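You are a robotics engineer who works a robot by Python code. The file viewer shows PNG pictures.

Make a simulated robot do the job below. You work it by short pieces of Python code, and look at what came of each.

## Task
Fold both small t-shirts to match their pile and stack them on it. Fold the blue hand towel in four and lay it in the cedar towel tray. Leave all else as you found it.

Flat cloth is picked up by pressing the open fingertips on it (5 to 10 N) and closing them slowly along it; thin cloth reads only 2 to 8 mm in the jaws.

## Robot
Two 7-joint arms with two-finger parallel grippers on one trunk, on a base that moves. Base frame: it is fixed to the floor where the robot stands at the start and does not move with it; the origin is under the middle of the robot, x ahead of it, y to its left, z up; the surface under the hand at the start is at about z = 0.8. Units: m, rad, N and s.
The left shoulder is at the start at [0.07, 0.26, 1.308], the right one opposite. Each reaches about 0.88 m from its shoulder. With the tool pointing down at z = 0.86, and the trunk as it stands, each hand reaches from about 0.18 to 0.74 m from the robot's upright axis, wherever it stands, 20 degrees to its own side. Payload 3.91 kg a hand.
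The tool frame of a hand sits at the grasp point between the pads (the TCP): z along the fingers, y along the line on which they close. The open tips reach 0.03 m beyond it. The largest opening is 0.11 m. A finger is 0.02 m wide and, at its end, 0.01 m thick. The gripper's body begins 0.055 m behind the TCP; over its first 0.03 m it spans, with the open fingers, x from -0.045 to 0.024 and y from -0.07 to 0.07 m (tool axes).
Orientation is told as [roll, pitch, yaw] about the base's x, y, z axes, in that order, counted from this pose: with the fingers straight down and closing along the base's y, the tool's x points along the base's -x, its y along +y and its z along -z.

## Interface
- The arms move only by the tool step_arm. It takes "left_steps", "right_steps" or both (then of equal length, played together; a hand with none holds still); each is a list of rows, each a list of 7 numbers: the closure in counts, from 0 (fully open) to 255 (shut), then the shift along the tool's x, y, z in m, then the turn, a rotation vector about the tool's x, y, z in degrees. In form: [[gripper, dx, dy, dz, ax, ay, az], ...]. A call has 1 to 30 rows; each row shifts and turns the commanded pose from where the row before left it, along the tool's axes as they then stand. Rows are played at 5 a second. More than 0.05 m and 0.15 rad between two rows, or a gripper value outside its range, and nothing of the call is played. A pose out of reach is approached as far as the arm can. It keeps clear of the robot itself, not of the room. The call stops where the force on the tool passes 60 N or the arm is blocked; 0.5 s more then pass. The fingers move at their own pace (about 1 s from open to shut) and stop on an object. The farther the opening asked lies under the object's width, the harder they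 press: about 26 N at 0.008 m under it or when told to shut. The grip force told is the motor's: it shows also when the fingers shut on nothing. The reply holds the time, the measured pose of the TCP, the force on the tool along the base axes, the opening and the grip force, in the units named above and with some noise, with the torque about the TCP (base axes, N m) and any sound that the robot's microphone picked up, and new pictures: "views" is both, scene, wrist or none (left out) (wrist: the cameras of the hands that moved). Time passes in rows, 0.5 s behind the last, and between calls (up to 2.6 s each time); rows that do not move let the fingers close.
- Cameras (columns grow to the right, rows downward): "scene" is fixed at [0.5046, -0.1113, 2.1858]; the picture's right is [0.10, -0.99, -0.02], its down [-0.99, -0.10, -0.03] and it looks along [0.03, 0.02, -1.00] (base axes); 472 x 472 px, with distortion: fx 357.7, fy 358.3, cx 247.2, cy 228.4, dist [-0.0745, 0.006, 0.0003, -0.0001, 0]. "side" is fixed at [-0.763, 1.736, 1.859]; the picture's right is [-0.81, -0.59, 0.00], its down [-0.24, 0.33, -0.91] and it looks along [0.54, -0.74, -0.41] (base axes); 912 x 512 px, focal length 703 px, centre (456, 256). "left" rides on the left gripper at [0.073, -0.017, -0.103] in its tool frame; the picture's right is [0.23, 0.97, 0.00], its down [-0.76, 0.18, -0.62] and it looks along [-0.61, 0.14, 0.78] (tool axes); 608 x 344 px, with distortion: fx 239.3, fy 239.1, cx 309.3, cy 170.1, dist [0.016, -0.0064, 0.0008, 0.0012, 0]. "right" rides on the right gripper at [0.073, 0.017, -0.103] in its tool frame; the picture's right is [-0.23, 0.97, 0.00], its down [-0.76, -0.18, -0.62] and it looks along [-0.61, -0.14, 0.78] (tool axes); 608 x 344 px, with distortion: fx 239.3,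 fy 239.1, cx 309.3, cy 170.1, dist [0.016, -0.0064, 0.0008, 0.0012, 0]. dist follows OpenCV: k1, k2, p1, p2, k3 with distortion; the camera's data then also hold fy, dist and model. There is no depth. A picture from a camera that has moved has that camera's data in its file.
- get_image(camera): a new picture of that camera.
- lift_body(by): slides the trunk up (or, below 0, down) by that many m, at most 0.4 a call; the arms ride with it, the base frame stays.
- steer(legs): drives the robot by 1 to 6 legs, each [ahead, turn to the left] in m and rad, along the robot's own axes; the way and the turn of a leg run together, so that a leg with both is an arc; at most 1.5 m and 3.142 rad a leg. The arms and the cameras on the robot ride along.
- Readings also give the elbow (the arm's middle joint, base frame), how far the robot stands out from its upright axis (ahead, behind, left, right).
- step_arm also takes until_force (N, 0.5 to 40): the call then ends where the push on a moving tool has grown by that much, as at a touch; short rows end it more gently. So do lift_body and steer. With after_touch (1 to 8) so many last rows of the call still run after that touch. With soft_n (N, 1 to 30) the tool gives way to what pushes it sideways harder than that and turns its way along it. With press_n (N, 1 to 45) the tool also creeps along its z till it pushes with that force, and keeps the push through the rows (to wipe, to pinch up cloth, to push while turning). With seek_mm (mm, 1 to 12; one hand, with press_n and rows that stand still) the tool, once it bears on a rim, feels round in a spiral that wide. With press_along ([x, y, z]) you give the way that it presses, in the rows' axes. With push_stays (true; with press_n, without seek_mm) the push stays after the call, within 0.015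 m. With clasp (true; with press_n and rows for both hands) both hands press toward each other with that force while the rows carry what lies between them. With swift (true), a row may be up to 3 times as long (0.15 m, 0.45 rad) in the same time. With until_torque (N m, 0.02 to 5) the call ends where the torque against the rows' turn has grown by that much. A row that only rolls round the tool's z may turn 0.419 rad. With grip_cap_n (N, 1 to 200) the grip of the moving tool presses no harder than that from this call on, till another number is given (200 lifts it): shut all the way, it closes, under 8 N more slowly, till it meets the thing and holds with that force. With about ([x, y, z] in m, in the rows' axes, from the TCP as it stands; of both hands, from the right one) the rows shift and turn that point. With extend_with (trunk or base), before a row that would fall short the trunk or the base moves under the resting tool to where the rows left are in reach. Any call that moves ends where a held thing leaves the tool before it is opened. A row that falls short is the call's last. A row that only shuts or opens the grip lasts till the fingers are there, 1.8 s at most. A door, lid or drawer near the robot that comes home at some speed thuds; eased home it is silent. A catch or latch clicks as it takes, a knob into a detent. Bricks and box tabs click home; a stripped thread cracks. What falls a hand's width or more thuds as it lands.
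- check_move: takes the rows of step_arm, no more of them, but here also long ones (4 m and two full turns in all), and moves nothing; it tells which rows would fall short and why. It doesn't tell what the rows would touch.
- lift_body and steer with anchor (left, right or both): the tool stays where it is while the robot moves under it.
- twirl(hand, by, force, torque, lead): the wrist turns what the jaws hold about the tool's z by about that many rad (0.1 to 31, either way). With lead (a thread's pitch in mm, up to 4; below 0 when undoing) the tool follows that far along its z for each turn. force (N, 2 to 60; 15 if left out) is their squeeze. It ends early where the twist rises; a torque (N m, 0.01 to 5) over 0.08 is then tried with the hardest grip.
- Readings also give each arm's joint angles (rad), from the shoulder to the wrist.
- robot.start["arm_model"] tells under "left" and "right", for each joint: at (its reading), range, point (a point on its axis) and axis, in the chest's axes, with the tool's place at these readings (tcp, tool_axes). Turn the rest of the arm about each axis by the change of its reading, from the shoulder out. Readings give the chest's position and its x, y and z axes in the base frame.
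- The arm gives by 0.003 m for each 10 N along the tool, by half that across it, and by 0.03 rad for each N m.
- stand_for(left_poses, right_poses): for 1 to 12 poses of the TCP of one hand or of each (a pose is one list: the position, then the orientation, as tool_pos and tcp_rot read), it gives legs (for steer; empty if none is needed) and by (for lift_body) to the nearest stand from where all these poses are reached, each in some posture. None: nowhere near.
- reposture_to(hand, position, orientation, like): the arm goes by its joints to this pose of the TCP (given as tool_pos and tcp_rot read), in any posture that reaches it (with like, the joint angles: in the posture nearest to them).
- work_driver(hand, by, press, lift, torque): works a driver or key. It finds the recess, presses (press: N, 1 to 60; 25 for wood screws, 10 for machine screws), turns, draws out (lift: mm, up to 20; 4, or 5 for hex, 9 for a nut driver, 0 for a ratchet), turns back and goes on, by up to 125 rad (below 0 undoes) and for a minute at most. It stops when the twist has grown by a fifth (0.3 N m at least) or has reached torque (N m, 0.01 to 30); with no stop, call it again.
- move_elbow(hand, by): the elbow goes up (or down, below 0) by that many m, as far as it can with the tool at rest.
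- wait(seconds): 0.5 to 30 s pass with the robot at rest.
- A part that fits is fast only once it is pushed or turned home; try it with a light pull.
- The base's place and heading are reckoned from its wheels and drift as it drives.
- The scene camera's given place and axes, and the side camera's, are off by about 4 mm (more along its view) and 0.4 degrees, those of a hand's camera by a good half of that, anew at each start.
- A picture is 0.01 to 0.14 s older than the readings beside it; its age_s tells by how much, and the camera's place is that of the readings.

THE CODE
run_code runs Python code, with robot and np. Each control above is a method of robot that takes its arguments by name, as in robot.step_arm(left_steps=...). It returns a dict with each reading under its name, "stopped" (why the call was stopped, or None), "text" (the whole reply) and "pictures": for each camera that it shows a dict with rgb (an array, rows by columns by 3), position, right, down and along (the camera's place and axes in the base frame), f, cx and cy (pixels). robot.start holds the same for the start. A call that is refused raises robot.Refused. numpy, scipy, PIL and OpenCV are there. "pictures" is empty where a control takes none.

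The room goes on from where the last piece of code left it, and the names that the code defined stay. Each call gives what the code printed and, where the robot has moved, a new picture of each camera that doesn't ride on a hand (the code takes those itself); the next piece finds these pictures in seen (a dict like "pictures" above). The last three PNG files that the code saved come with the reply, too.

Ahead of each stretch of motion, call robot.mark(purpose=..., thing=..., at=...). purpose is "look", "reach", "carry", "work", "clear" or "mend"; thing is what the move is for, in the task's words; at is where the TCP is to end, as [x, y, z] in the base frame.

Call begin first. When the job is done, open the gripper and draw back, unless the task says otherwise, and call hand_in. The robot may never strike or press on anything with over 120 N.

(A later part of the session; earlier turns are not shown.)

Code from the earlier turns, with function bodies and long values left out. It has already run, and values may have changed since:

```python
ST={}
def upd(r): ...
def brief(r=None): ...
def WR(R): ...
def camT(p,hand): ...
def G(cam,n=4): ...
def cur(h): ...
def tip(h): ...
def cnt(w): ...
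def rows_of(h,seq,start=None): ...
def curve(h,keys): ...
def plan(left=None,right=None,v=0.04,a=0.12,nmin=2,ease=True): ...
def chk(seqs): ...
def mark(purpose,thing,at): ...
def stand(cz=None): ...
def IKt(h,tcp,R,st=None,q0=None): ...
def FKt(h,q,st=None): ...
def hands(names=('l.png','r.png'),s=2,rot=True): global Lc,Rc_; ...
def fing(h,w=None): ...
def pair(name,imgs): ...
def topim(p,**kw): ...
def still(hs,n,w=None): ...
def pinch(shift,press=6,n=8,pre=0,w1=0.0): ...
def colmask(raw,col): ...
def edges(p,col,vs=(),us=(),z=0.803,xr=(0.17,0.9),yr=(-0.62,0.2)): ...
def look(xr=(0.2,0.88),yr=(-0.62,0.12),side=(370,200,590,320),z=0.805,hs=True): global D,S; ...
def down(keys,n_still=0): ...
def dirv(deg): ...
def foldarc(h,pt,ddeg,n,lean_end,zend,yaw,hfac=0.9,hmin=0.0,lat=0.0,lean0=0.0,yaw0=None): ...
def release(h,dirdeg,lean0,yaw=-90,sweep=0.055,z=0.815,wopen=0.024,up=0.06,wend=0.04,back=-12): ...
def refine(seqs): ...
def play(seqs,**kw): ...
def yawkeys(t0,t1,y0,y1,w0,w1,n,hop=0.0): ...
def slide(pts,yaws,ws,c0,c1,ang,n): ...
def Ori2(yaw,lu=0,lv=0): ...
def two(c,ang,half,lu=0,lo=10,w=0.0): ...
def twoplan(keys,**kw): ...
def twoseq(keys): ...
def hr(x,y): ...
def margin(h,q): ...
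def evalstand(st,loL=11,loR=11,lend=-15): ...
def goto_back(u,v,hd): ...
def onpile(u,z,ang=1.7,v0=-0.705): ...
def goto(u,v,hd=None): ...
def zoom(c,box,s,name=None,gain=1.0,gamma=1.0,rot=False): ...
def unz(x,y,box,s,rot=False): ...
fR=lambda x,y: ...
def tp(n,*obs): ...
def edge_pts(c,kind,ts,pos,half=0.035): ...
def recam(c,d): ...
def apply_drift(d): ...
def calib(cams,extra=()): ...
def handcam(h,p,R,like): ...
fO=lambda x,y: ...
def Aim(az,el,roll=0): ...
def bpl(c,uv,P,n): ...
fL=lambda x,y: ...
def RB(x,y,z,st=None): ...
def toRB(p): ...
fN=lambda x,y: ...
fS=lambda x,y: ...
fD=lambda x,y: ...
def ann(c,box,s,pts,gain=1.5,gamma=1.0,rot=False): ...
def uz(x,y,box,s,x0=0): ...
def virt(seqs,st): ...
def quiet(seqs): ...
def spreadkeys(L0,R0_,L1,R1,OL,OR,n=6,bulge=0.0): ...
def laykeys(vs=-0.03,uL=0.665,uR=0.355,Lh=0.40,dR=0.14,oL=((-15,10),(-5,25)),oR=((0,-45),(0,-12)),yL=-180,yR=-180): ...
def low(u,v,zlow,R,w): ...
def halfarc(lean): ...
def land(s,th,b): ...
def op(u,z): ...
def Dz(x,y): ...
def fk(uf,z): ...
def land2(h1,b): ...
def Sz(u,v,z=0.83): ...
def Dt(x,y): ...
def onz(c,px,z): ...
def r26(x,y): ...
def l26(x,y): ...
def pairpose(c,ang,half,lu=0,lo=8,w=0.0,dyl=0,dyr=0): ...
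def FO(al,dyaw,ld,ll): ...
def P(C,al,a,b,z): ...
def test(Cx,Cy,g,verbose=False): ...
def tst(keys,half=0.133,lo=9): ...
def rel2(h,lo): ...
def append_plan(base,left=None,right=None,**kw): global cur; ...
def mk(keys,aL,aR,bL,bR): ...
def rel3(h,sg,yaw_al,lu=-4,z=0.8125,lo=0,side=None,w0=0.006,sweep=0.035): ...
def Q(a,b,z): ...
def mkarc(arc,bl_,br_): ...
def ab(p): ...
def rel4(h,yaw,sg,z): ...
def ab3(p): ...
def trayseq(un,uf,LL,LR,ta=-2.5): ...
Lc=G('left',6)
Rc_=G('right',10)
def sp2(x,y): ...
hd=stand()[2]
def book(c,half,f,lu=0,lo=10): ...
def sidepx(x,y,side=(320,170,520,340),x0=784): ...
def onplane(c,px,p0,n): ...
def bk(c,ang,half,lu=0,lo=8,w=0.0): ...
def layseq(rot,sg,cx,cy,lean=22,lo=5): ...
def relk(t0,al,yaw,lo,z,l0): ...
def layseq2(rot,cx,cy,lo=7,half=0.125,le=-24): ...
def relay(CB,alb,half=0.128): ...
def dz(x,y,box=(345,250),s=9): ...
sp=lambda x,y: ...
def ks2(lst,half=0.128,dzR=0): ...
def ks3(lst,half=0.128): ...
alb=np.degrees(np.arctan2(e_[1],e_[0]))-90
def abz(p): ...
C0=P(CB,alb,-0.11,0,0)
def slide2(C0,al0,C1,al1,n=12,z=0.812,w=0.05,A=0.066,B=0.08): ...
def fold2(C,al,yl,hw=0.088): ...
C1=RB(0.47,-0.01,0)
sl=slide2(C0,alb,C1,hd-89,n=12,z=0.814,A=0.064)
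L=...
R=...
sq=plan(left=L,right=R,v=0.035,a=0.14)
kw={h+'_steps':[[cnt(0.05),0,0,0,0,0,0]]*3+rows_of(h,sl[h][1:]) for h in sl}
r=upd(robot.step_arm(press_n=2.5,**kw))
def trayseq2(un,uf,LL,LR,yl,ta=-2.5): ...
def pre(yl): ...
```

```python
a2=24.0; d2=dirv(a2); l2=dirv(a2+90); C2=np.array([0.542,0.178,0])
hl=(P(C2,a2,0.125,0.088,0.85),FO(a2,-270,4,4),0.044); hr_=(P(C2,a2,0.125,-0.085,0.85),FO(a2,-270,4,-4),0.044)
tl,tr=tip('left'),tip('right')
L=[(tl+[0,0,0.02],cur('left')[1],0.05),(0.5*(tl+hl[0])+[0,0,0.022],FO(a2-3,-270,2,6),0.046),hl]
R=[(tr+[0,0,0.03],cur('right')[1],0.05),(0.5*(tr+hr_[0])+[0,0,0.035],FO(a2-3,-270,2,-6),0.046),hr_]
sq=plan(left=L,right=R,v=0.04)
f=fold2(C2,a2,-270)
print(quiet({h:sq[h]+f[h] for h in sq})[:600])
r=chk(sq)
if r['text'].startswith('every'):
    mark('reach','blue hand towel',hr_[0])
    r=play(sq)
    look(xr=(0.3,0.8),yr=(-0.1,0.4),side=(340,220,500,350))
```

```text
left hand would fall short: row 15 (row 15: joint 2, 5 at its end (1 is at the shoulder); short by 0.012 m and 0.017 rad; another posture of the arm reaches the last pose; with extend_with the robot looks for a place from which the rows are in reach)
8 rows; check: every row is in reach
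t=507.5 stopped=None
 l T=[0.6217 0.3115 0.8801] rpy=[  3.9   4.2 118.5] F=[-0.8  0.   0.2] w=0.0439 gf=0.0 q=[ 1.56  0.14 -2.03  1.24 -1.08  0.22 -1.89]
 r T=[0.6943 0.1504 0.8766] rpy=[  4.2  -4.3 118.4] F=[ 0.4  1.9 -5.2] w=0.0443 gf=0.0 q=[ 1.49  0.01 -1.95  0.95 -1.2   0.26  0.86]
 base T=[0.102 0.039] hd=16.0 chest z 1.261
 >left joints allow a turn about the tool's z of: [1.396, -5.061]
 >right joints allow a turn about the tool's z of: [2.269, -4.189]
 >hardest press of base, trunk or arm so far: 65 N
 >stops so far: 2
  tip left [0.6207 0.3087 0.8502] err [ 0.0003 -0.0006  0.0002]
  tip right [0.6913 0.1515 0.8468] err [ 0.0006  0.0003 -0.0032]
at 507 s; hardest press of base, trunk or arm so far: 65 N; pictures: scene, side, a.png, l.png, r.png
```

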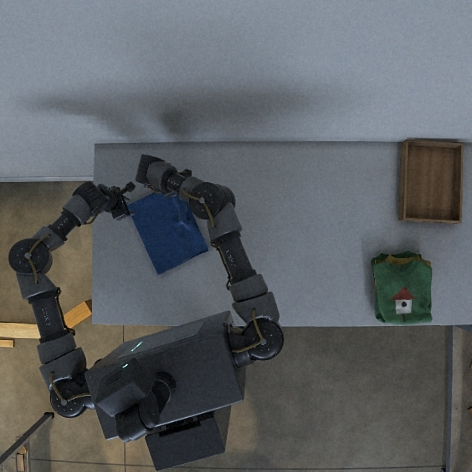

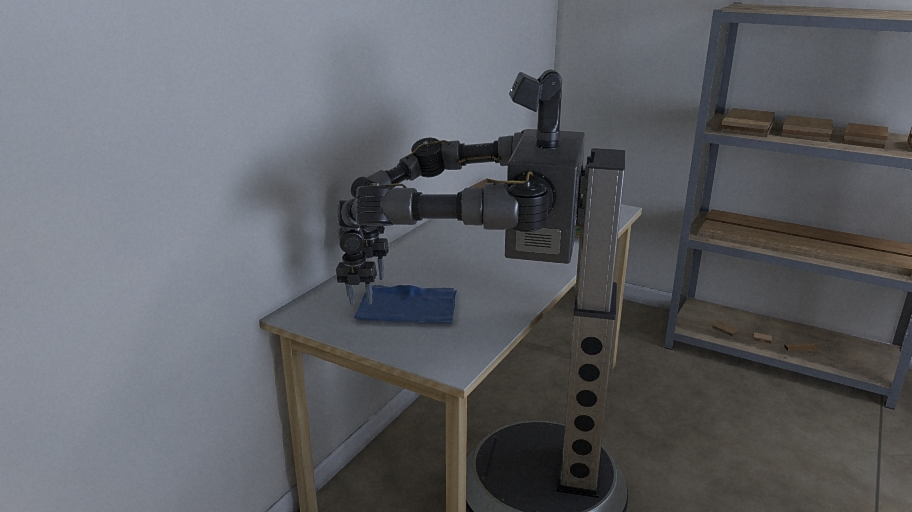

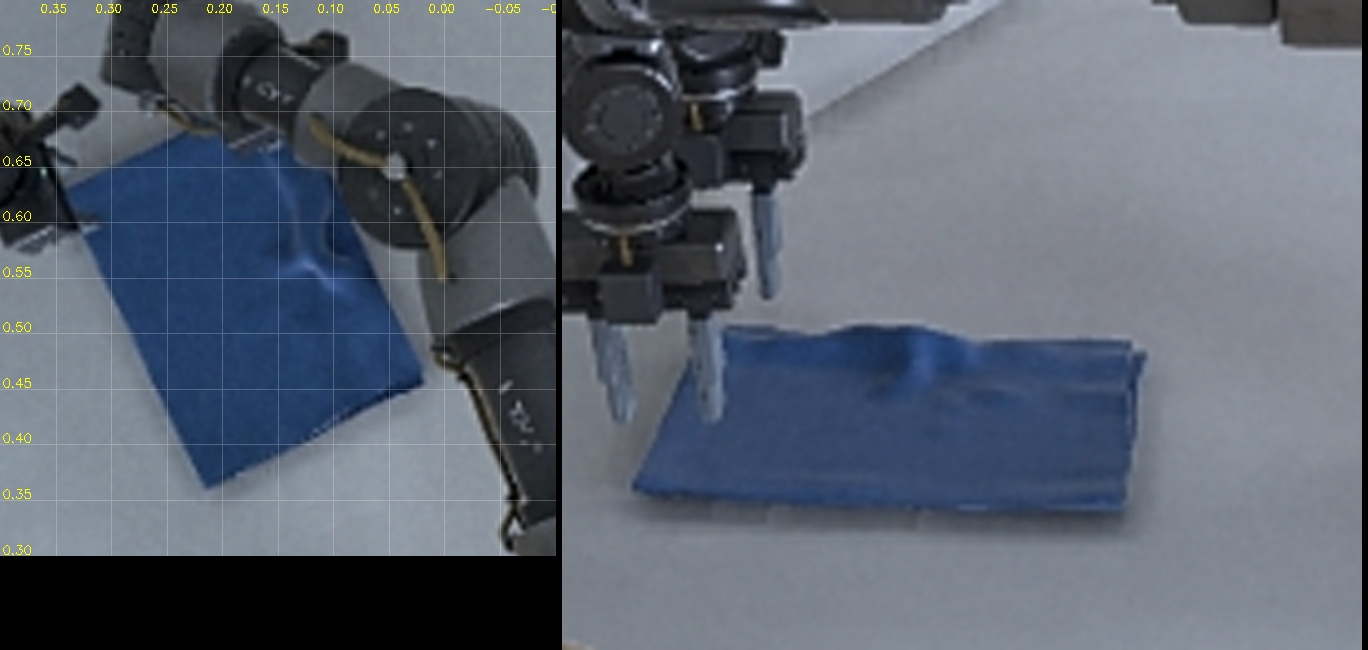

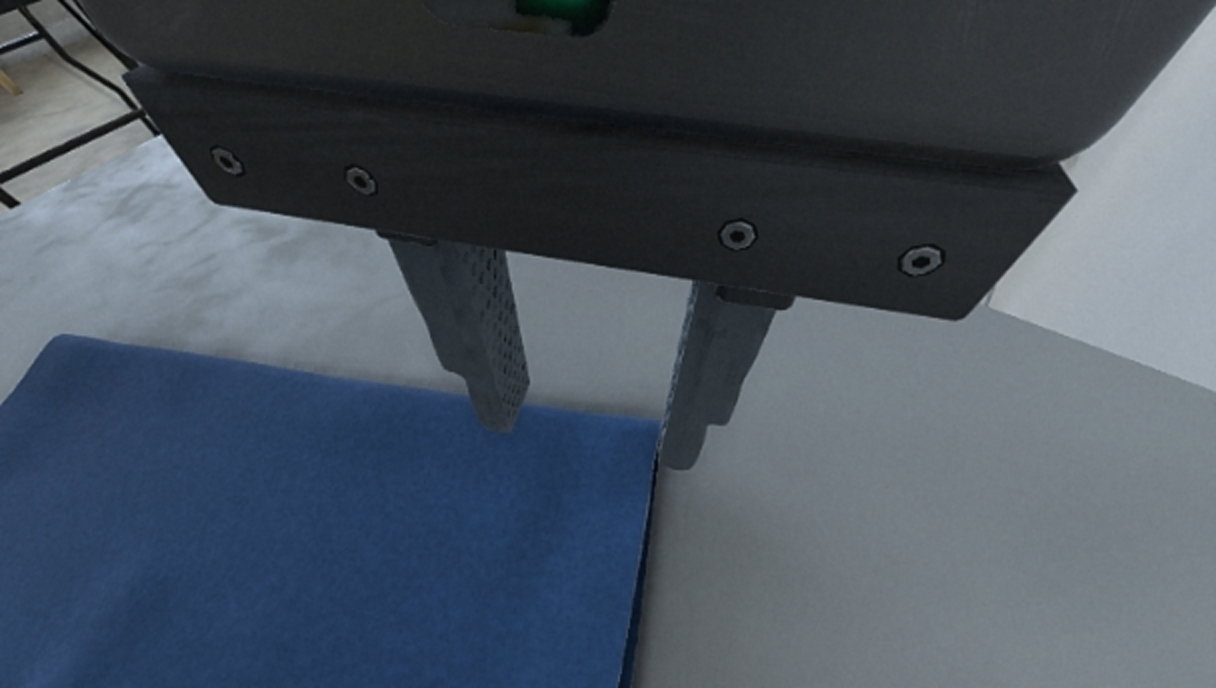

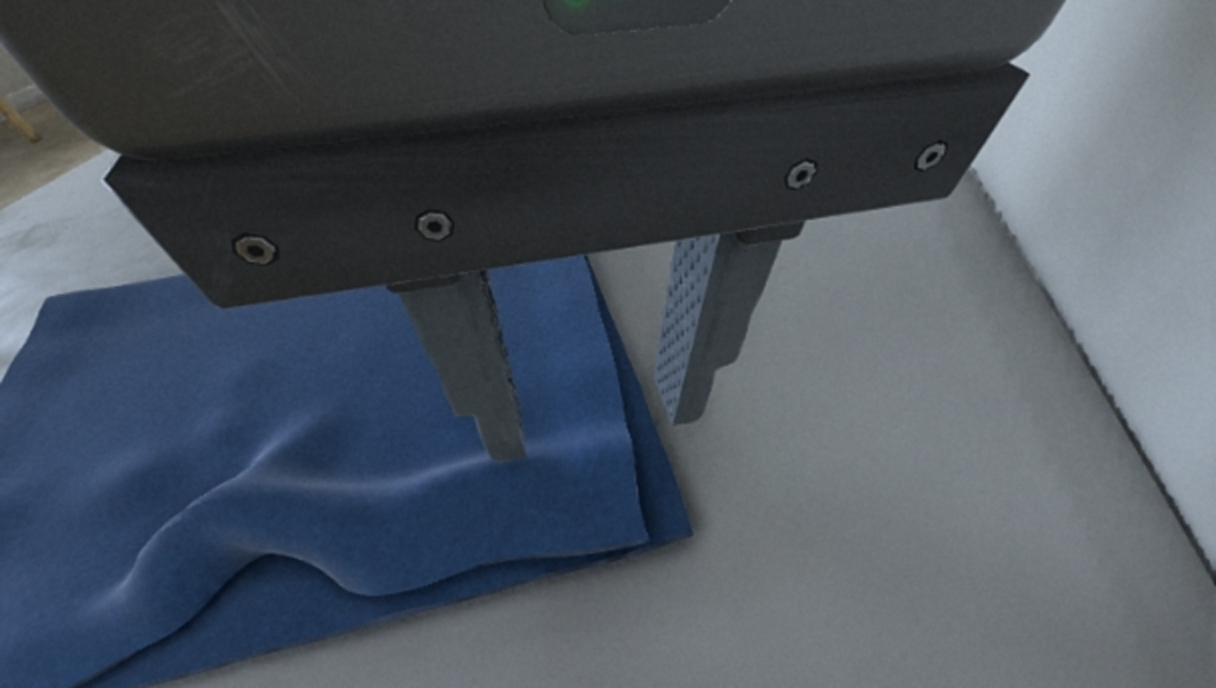

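```python
def ab2(p): return np.round([(p-C2)@d2,(p-C2)@l2,p[2]],4)
pts={}
for nm,c,q,z in (('FL',Lc,(660,421),0.81),('Lbot',Lc,(632,680),0.804),('Ltop',Lc,(618,680),0.808),('Lbot2',Lc,(654,500),0.804),('NL',Lc,(60,335),0.81),
   ('FRb',Rc_,(692,535),0.804),('FRt',Rc_,(647,542),0.809),('Rb2',Rc_,(660,440),0.804),('Rt2',Rc_,(630,440),0.815),('Rb3',Rc_,(610,310),0.804),('NL2',Rc_,(45,297),0.81),('Rside',Rc_,(200,673),0.804)):
    pts[nm]=onz(c,hr(*q),z); print(nm,pts[nm].round(4),ab2(pts[nm]))
for p in ((0.36,0.213),(0.453,0.02)): print('scene',ab2(np.r_[p,0.805]))
```

```text
FL [0.6257 0.3391 0.81  ] [0.142  0.1132 0.81  ]
Lbot [0.6651 0.2617 0.804 ] [0.1465 0.0264 0.804 ]
Ltop [0.6618 0.2592 0.808 ] [0.1424 0.0254 0.808 ]
Lbot2 [0.6402 0.3126 0.804 ] [0.1444 0.0831 0.804 ]
NL [0.3474 0.2062 0.81  ] [-0.1663  0.1049  0.81  ]
FRb [0.724  0.1379 0.804 ] [ 0.15   -0.1106  0.804 ]
FRt [0.7091 0.1312 0.809 ] [ 0.1336 -0.1107  0.809 ]
Rb2 [0.709 0.174 0.804] [ 0.151  -0.0716  0.804 ]
Rt2 [0.6984 0.1659 0.815 ] [ 0.1379 -0.0747  0.815 ]
Rb3 [0.6756 0.2464 0.804 ] [0.1499 0.0082 0.804 ]
NL2 [0.3426 0.2154 0.81  ] [-0.167   0.1153  0.81  ]
Rside [0.5754 0.0702 0.804 ] [-0.0133 -0.1121  0.804 ]
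scene [-0.152  0.106  0.805]
scene [-0.1456 -0.1081  0.805 ]
at 507 s; hardest press of base, trunk or arm so far: 65 N; pictures: none, as the robot has not moved
```

```python
pL=P(C2,a2,0.1260,0.091,0.8095); pR=P(C2,a2,0.1305,-0.089,0.8095)
a2=25.5; d2=dirv(a2); l2=dirv(a2+90)
RL=FO(a2,-270,8,2); RR=FO(a2,-270,7.5,-2)
deep={'left':[(pL-[0,0,0.012],RL,0.044)],'right':[(pR-[0,0,0.012],RR,0.048)]}
tx=quiet(deep); print(tx)
sq=plan(left=[(pL+[0,0,0.018],RL,0.044),(pL,RL,0.044)],right=[(pR+[0,0,0.018],RR,0.048),(pR,RR,0.048)],v=0.018)
r=chk(sq)
if r['text'].startswith('every') and tx.startswith('every'):
    mark('reach','blue hand towel',pR)
    r=play(sq); hands()
```

```text
every row is in reach
4 rows; check: every row is in reach
t=508.8 stopped=None
 l T=[0.6233 0.3154 0.8386] rpy=[  8.    1.9 119.9] F=[-0.8  0.2  0.6] w=0.0439 gf=0.1 q=[ 1.48  0.05 -2.1   1.02 -1.08  0.33 -1.97]
 r T=[0.7009 0.1504 0.8393] rpy=[  7.6  -2.1 119.8] F=[ 0.2  2.2 -5. ] w=0.0482 gf=0.0 q=[ 1.41 -0.15 -2.13  0.6  -1.2   0.45  0.7 ]
 base T=[0.102 0.039] hd=16.0 chest z 1.261
 >left joints allow a turn about the tool's z of: [1.396, -5.236]
 >right joints allow a turn about the tool's z of: [2.618, -4.189]
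 >hardest press of base, trunk or arm so far: 65 N
 >stops so far: 2
  tip left [0.62   0.3127 0.8089] err [-0.0001  0.0003 -0.0006]
  tip right [0.6968 0.1497 0.8096] err [-0.0006 -0.      0.0001]
at 509 s; hardest press of base, trunk or arm so far: 65 N; pictures: scene, side, l.png, r.png
```

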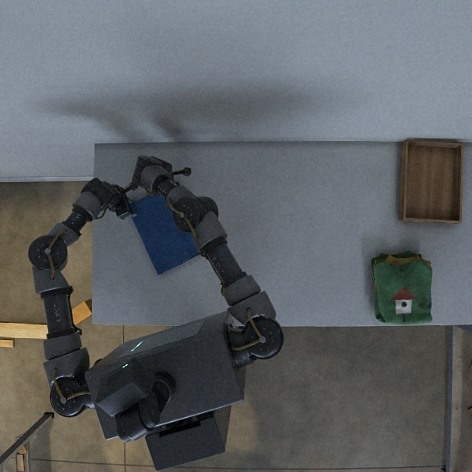

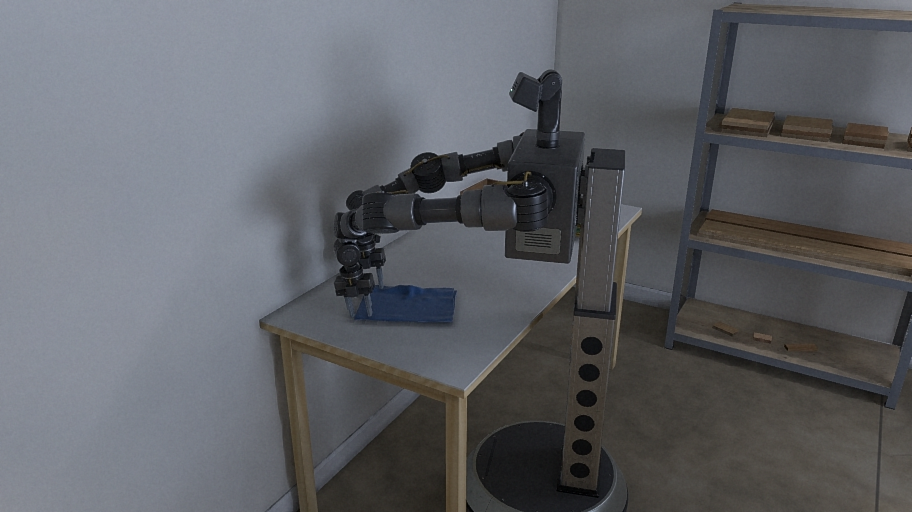

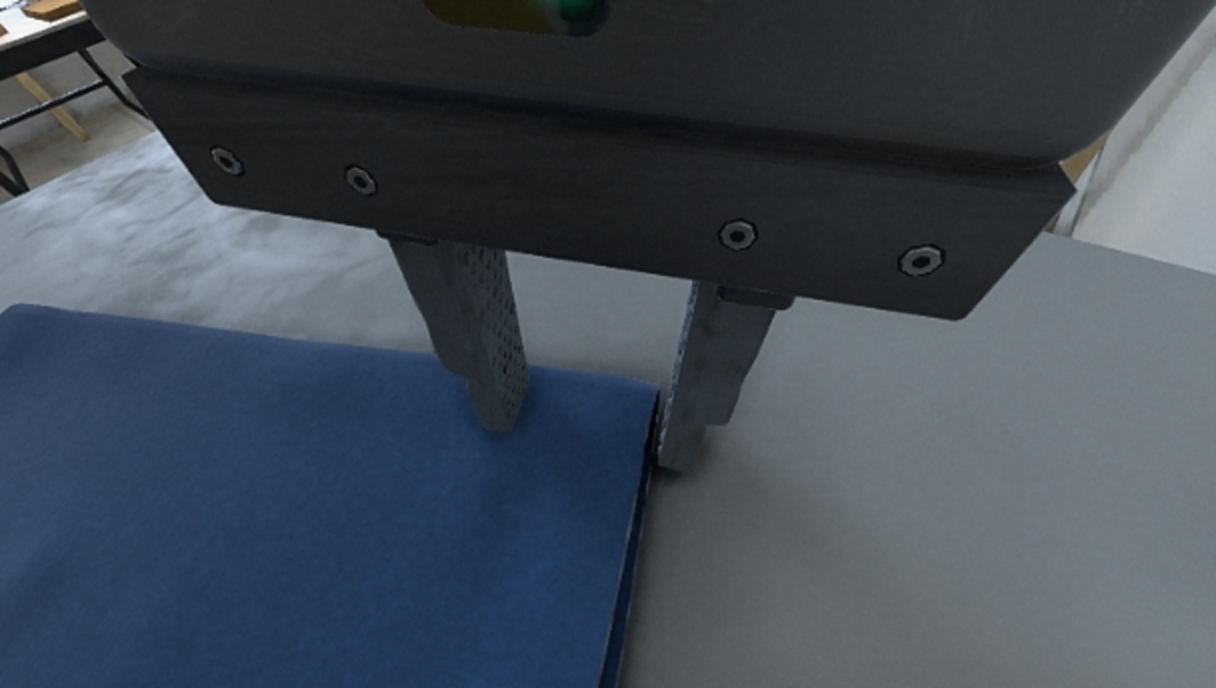

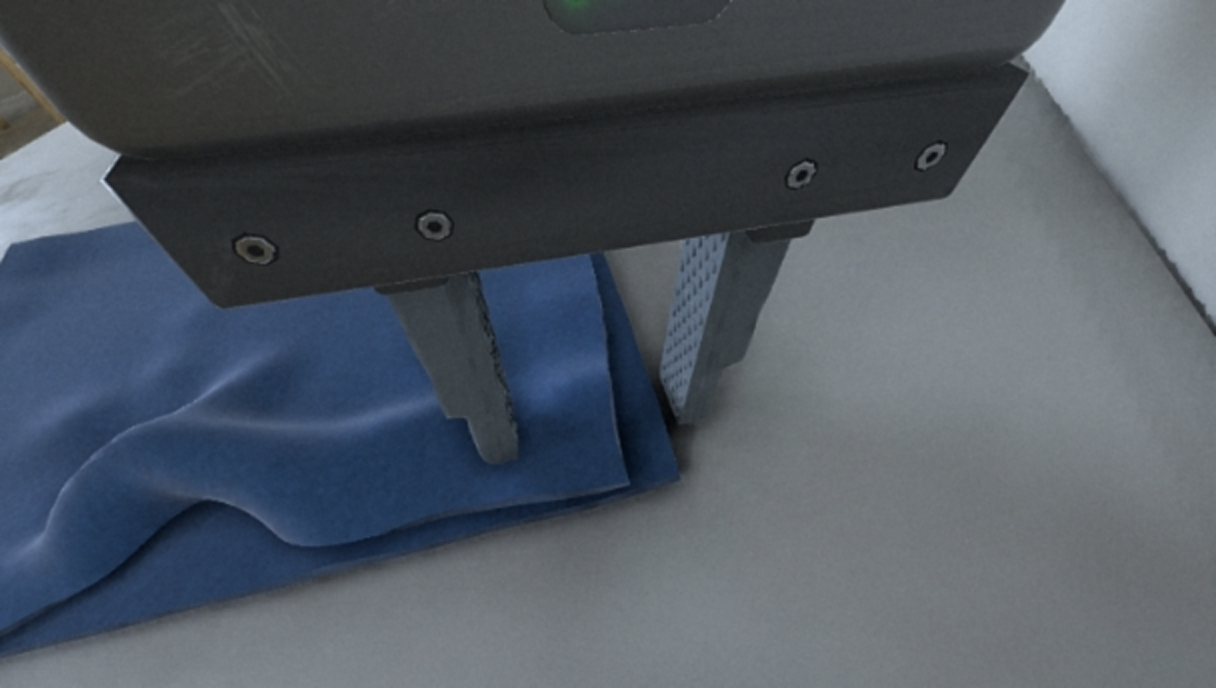

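```python
r=pinch({'left':-d2*0.018+[0,0,0.0015],'right':-d2*0.020+[0,0,0.0015]},press=5,n=8,pre=3)
hands()
```

```text
t=511.7 stopped=None
 l T=[0.606  0.306  0.8387] rpy=[  8.    2.  119.9] F=[ 0.4 -1.1  6.7] w=0.0094 gf=24.4 q=[ 1.48  0.09 -2.07  1.13 -1.08  0.26 -1.91]
 r T=[0.6824 0.1427 0.8366] rpy=[  7.1  -1.9 120. ] F=[2.7 3.9 5.8] w=0.0085 gf=22.8 q=[ 1.42 -0.05 -2.02  0.82 -1.21  0.29  0.79]
 base T=[0.102 0.039] hd=16.0 chest z 1.261
 >left joints allow a turn about the tool's z of: [1.396, -5.061]
 >right joints allow a turn about the tool's z of: [2.443, -4.189]
 >hardest press of base, trunk or arm so far: 65 N
 >stops so far: 2
[array([0.6027, 0.3032, 0.809 ]), array([0.6787, 0.142 , 0.8068])]
at 512 s; hardest press of base, trunk or arm so far: 65 N; pictures: scene, side, l.png, r.png
```

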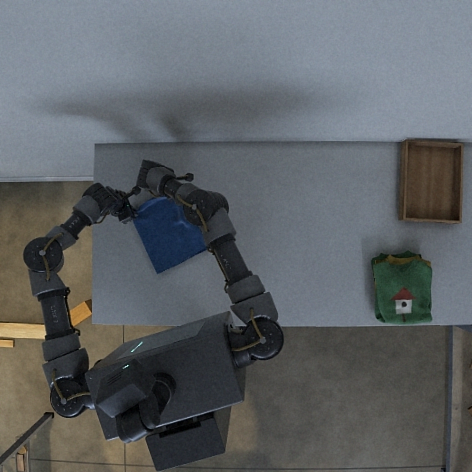

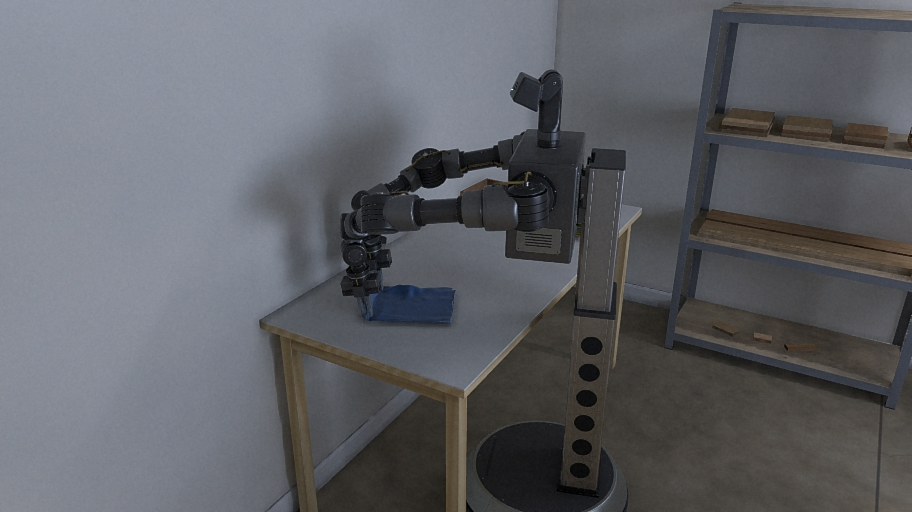

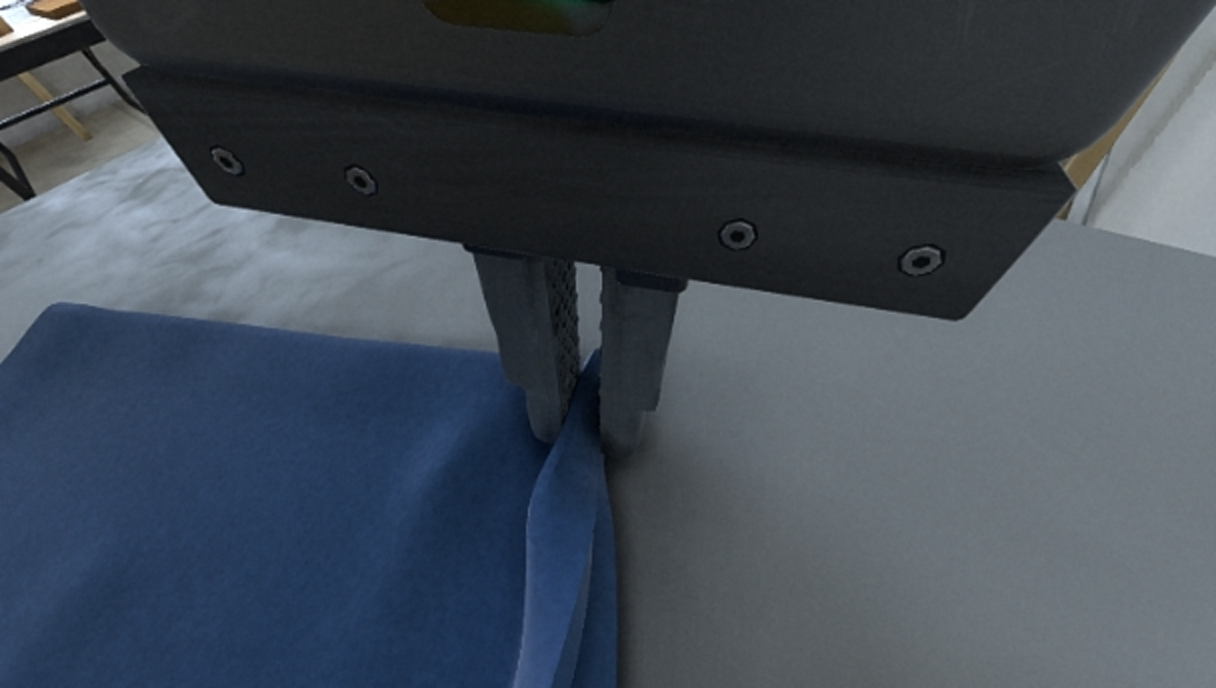

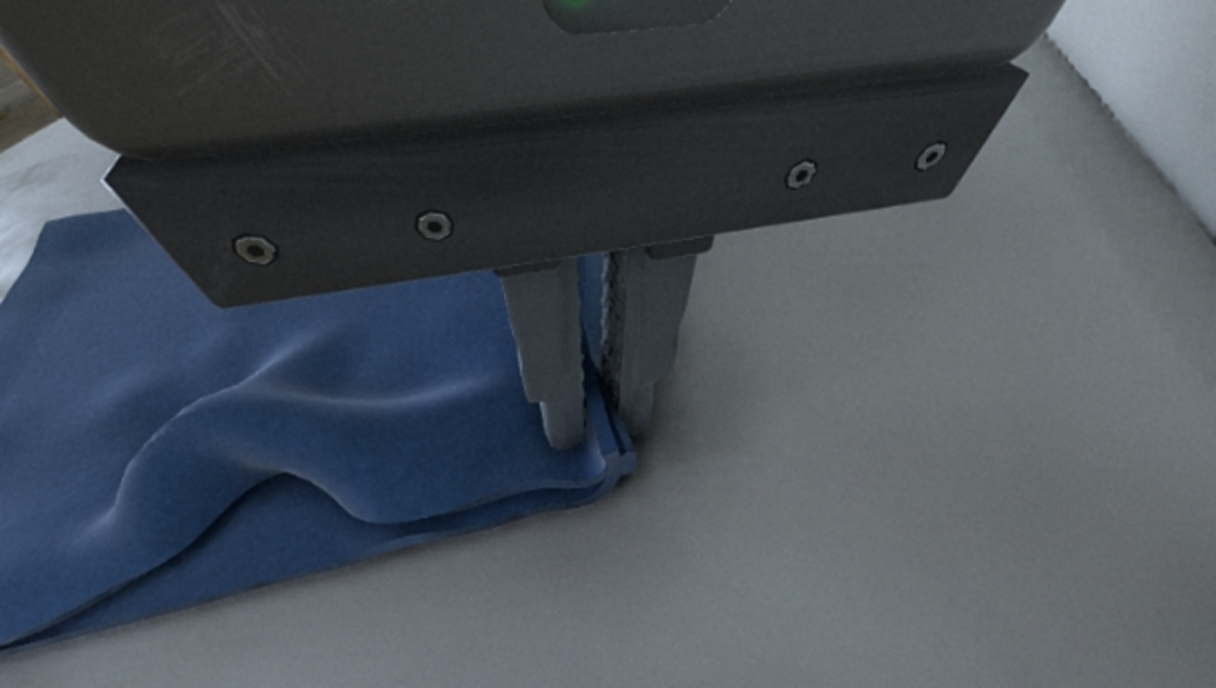

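```python
S=G('scene',8); D=G('side',6)
pair('a.png',[topim(S,xr=(0.3,0.6),yr=(-0.02,0.3),res=0.0004,z=0.805,gain=1.5)])
for nm,c,q,z in (('NL',Lc,(52,304),0.81),('NL2',Rc_,(45,221),0.81),('Rside',Rc_,(10,650),0.804),('Rside',Rc_,(500,523),0.804),('Lside',Lc,(480,351),0.81)):
    p=onz(c,hr(*q),z); print(nm,p.round(4),ab2(p))
print(ab2(tip('left')),ab2(tip('right')))
```

```text
NL [0.3429 0.2074 0.81  ] [-0.167   0.1123  0.81  ]
NL2 [0.3393 0.2218 0.81  ] [-0.1641  0.1268  0.81  ]
Rside [0.5319 0.0506 0.804 ] [-0.064  -0.1107  0.804 ]
Rside [0.657 0.108 0.804] [ 0.0736 -0.1127  0.804 ]
Lside [0.5476 0.3034 0.81  ] [0.0591 0.1107 0.81  ]
[0.1087 0.0869 0.809 ] [ 0.1079 -0.0913  0.8068]
at 512 s; hardest press of base, trunk or arm so far: 65 N; pictures: a.png
```

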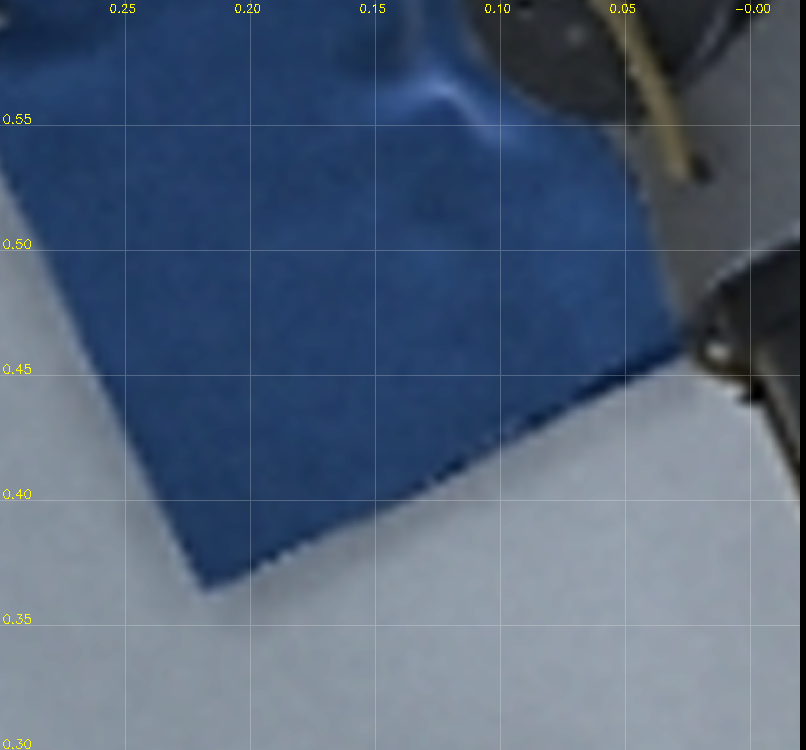

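```python
def arc2(le,loL,loR):
    ks={'left':[],'right':[]}
    for s,z,lu,f in ((-0.108,0.826,4,0.35),(-0.088,0.853,1,0.5),(-0.055,0.88,-3,0.6),(-0.01,0.897,0.3*le,0.75),(0.036,0.892,0.57*le,0.9),(0.071,0.872,0.8*le,1),(0.094,0.849,0.93*le,1),(0.105,0.832,le,1)):
        ks['left'].append((P(C2,a2,-s,0.087,z),FO(a2,-270,lu,loL*f),0.0)); ks['right'].append((P(C2,a2,-s,-0.091,z),FO(a2,-270,lu,-loR*f),0.0))
    return ks
def relk2(t0,al,yaw,lo,z,l0):
    out=[]; e=-dirv(al)
    for s,dz,f,w in((0.002,0.003,0.97,0.0),(0.003,0.001,0.83,0.016),(0.004,0.0,0.63,0.028),(0.010,0,0.43,0.034),(0.020,0,0.23,0.034),(0.031,0,0.03,0.034),(0.042,0,-0.13,0.034),(0.051,0.003,-0.23,0.034),(0.056,0.018,-0.23,0.036),(0.052,0.04,-0.13,0.04)):
        lu=l0*f; R=FO(al,yaw,lu,lo); y=R[:,1]*np.sign(R[:,1]@e)
        p=np.array(t0)+e*s; p[2]=z+dz
        c_=p+y*w/2
        c_[2]=max(c_[2],z+dz+abs(y[2])*(w/2+0.005)-0.003) if lu<0 else c_[2]
        out.append((c_,R,w))
    return out
for le,loL,loR in ((-30,8,8),(-27,6,8),(-27,3,10),(-25,5,8)):
    k=arc2(le,loL,loR); sq=plan(left=k['left'],right=k['right'],v=0.022,a=0.1)
    rl={'left':relk2(k['left'][-1][0],a2,-270,loL,0.8235,le),'right':relk2(k['right'][-1][0],a2,-270,-loR,0.8235,le)}
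    print(le,loL,loR,len(sq['left']),quiet({h:sq[h]+rl[h] for h in sq})[:300])
```

```text
-30 8 8 16 left hand would fall short: row 15, 16 (row 15: joint 2, 5 at its end (1 is at the shoulder); short by 0.007 m and 0.017 rad; another posture of the arm reaches the last pose; with extend_with the robot looks for a place from which the rows are in reach)
-27 6 8 16 every row is in reach
-27 3 10 16 every row is in reach
-25 5 8 15 every row is in reach
at 512 s; hardest press of base, trunk or arm so far: 65 N; pictures: scene, side
```

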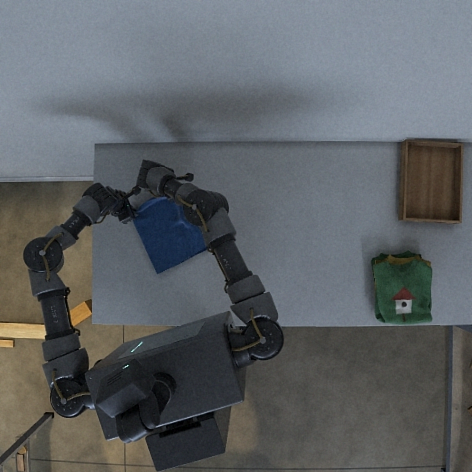

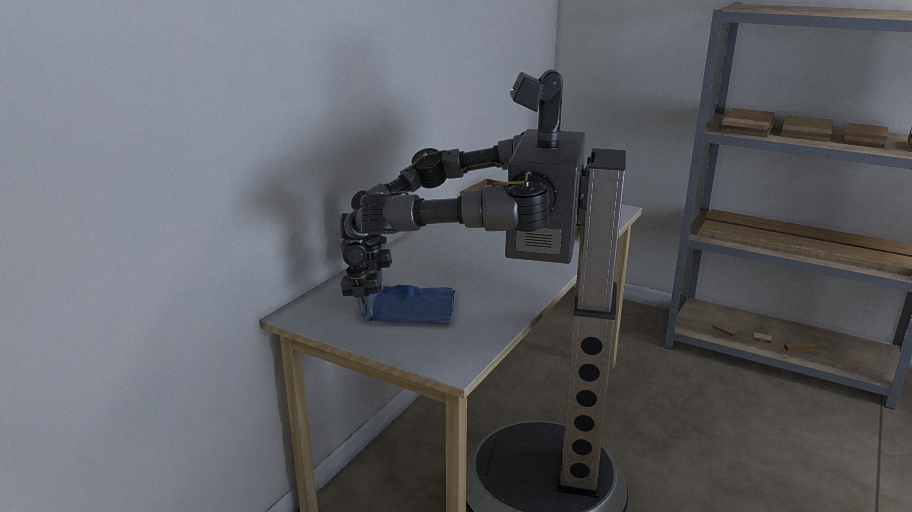

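```python
le,loL,loR=-27,6,8
k=arc2(le,loL,loR); sq=plan(left=k['left'],right=k['right'],v=0.022,a=0.1)
mark('work','blue hand towel',k['left'][-1][0])
r=play(sq)
look(xr=(0.3,0.7),yr=(-0.05,0.38),side=(340,220,500,350))
```

```text
t=515.6 stopped=None
 l T=[0.3963 0.2074 0.8549] rpy=[-27.1   5.5 118.6] F=[-1.2  0.4  0.8] w=0.0079 gf=20.9 q=[ 1.52 -0.4  -2.41  2.29 -1.46 -0.79 -0.14]
 r T=[0.4743 0.0402 0.8553] rpy=[-26.8  -7.9 121.7] F=[ 0.   1.7 -4.8] w=0.0070 gf=19.0 q=[ 1.45  0.1  -2.27  2.35 -1.24 -1.05  2.11]
 base T=[0.102 0.039] hd=16.0 chest z 1.259
 >left joints allow a turn about the tool's z of: [2.793, -3.142]
 >right joints allow a turn about the tool's z of: [0.873, -5.061]
 >hardest press of base, trunk or arm so far: 65 N
 >stops so far: 2
  tip left [0.4098 0.2106 0.8283] err [-0.     -0.0007 -0.0037]
  tip right [0.4846 0.0497 0.8288] err [-0.0018 -0.001  -0.0032]
at 516 s; hardest press of base, trunk or arm so far: 65 N; pictures: scene, side, a.png, l.png, r.png
```

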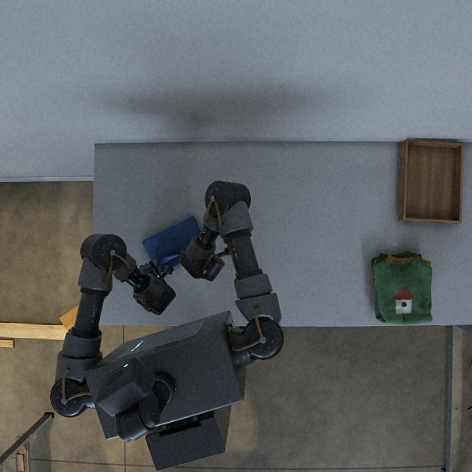

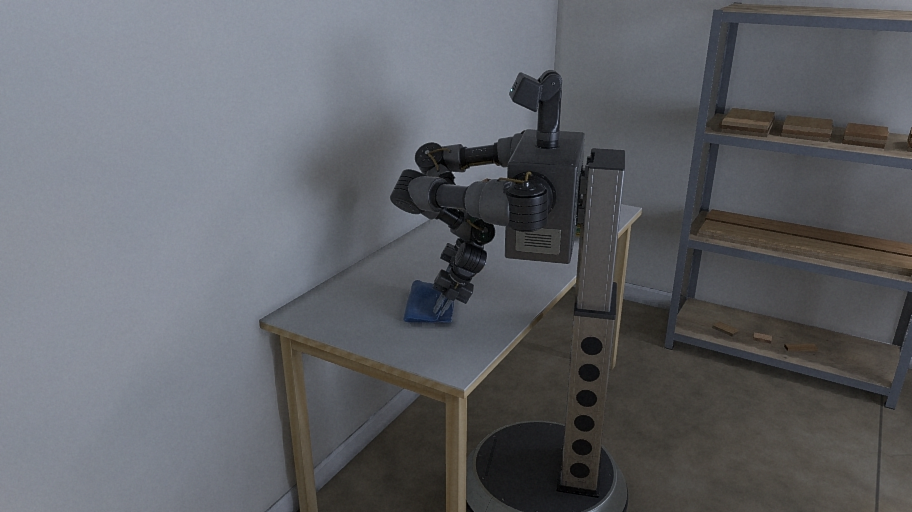

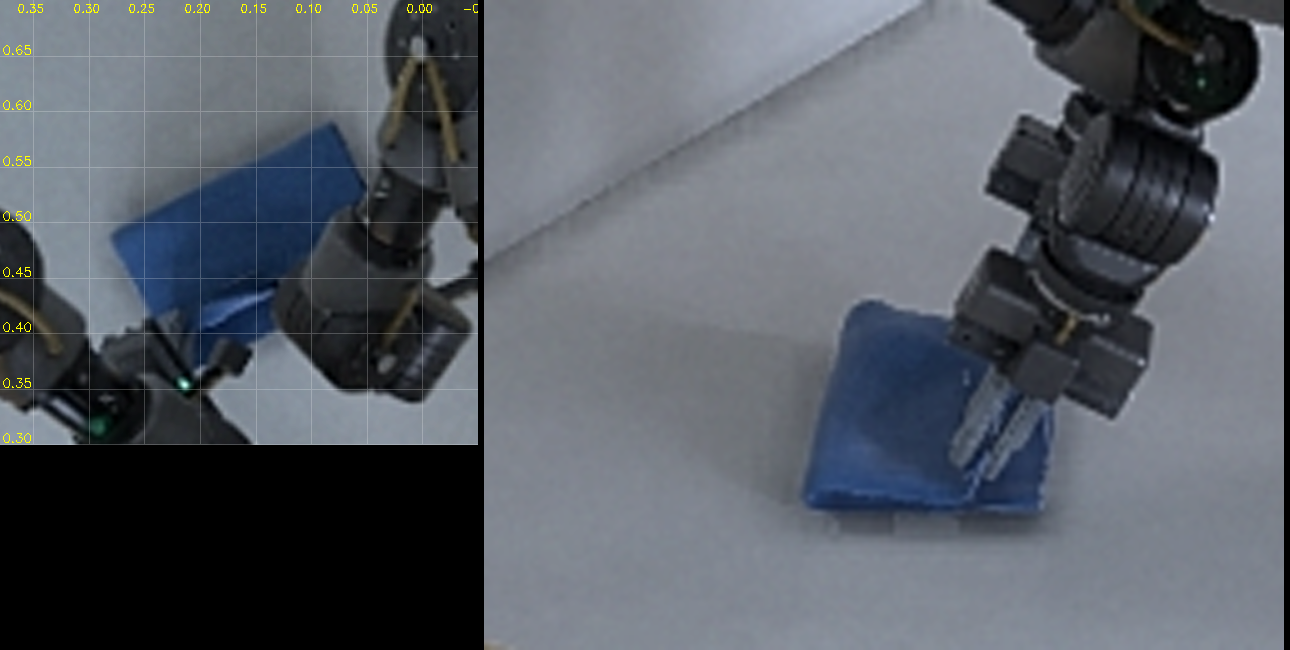

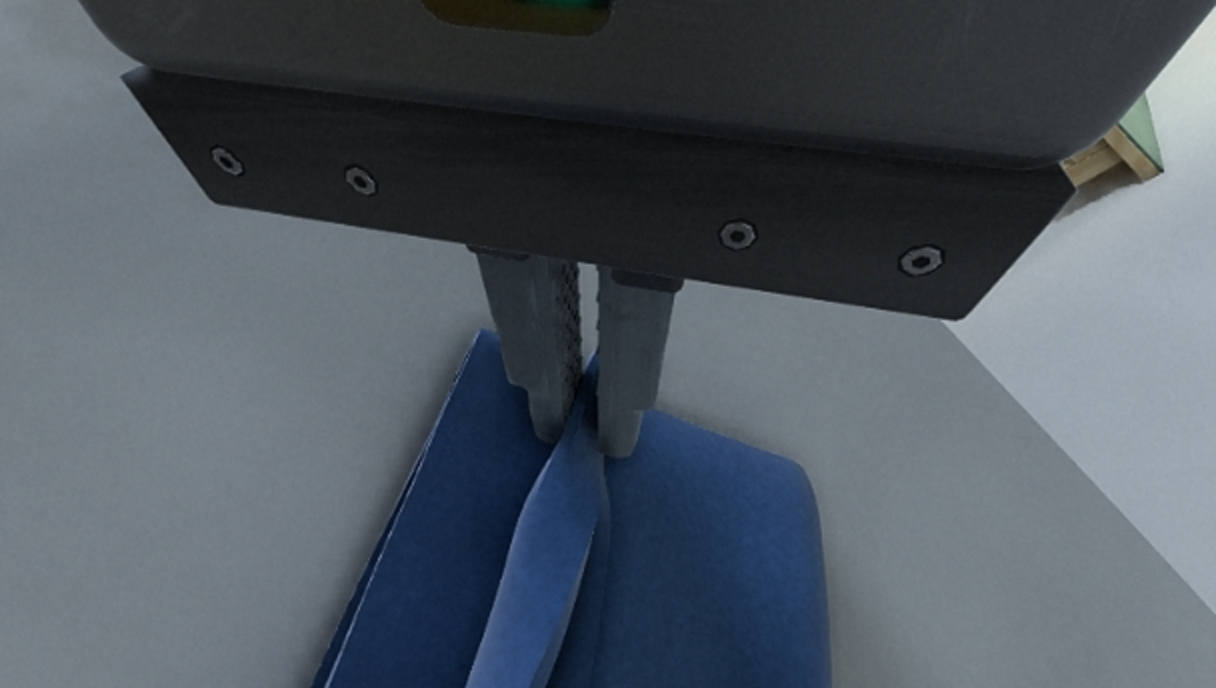

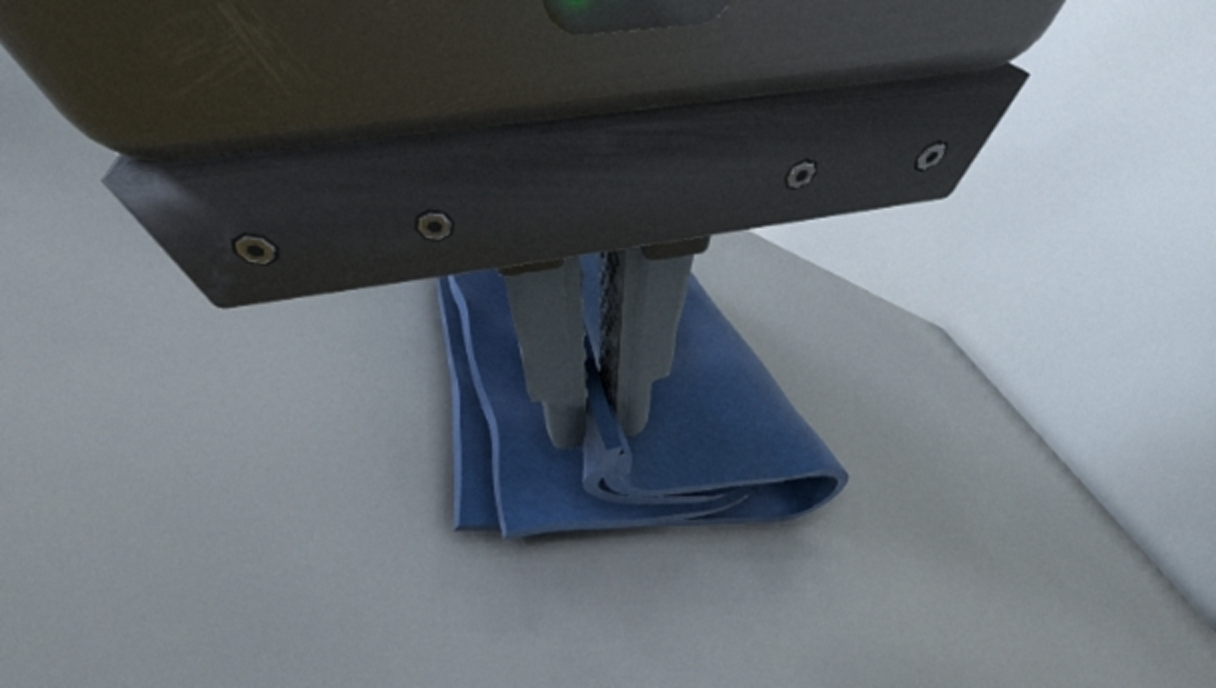

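```python
rl={'left':relk2(k['left'][-1][0],a2,-270,loL,0.8235,le),'right':relk2(k['right'][-1][0],a2,-270,-loR,0.8235,le)}
r=chk(rl)
if r['text'].startswith('every'):
    mark('clear','blue hand towel',rl['left'][-1][0])
    r=play(rl)
    look(xr=(0.3,0.7),yr=(-0.05,0.38),side=(360,240,500,350))
```

```text
10 rows; check: every row is in reach
t=518.3 stopped=None
 l T=[0.3449 0.1855 0.8948] rpy=[  3.6   6.1 120.1] F=[-1.1  0.3  0.1] w=0.0405 gf=0.1 q=[ 1.58  0.02 -2.08  2.36 -1.07 -0.38 -0.78]
 r T=[0.4259 0.0172 0.8935] rpy=[  3.9  -7.9 119.7] F=[ 0.4  1.7 -5.3] w=0.0401 gf=0.0 q=[ 1.56  0.29 -2.05  2.37 -1.06 -0.32  1.82]
 base T=[0.102 0.039] hd=16.0 chest z 1.258
 >left joints allow a turn about the tool's z of: [2.094, -3.665]
 >right joints allow a turn about the tool's z of: [1.047, -4.712]
 >hardest press of base, trunk or arm so far: 65 N
 >stops so far: 2
  tip left [0.3446 0.1819 0.865 ] err [-0.0002  0.0015  0.0003]
  tip right [0.4223 0.0201 0.8639] err [ 0.0008  0.0005 -0.0009]
at 518 s; hardest press of base, trunk or arm so far: 65 N; pictures: scene, side, a.png, l.png, r.png
```

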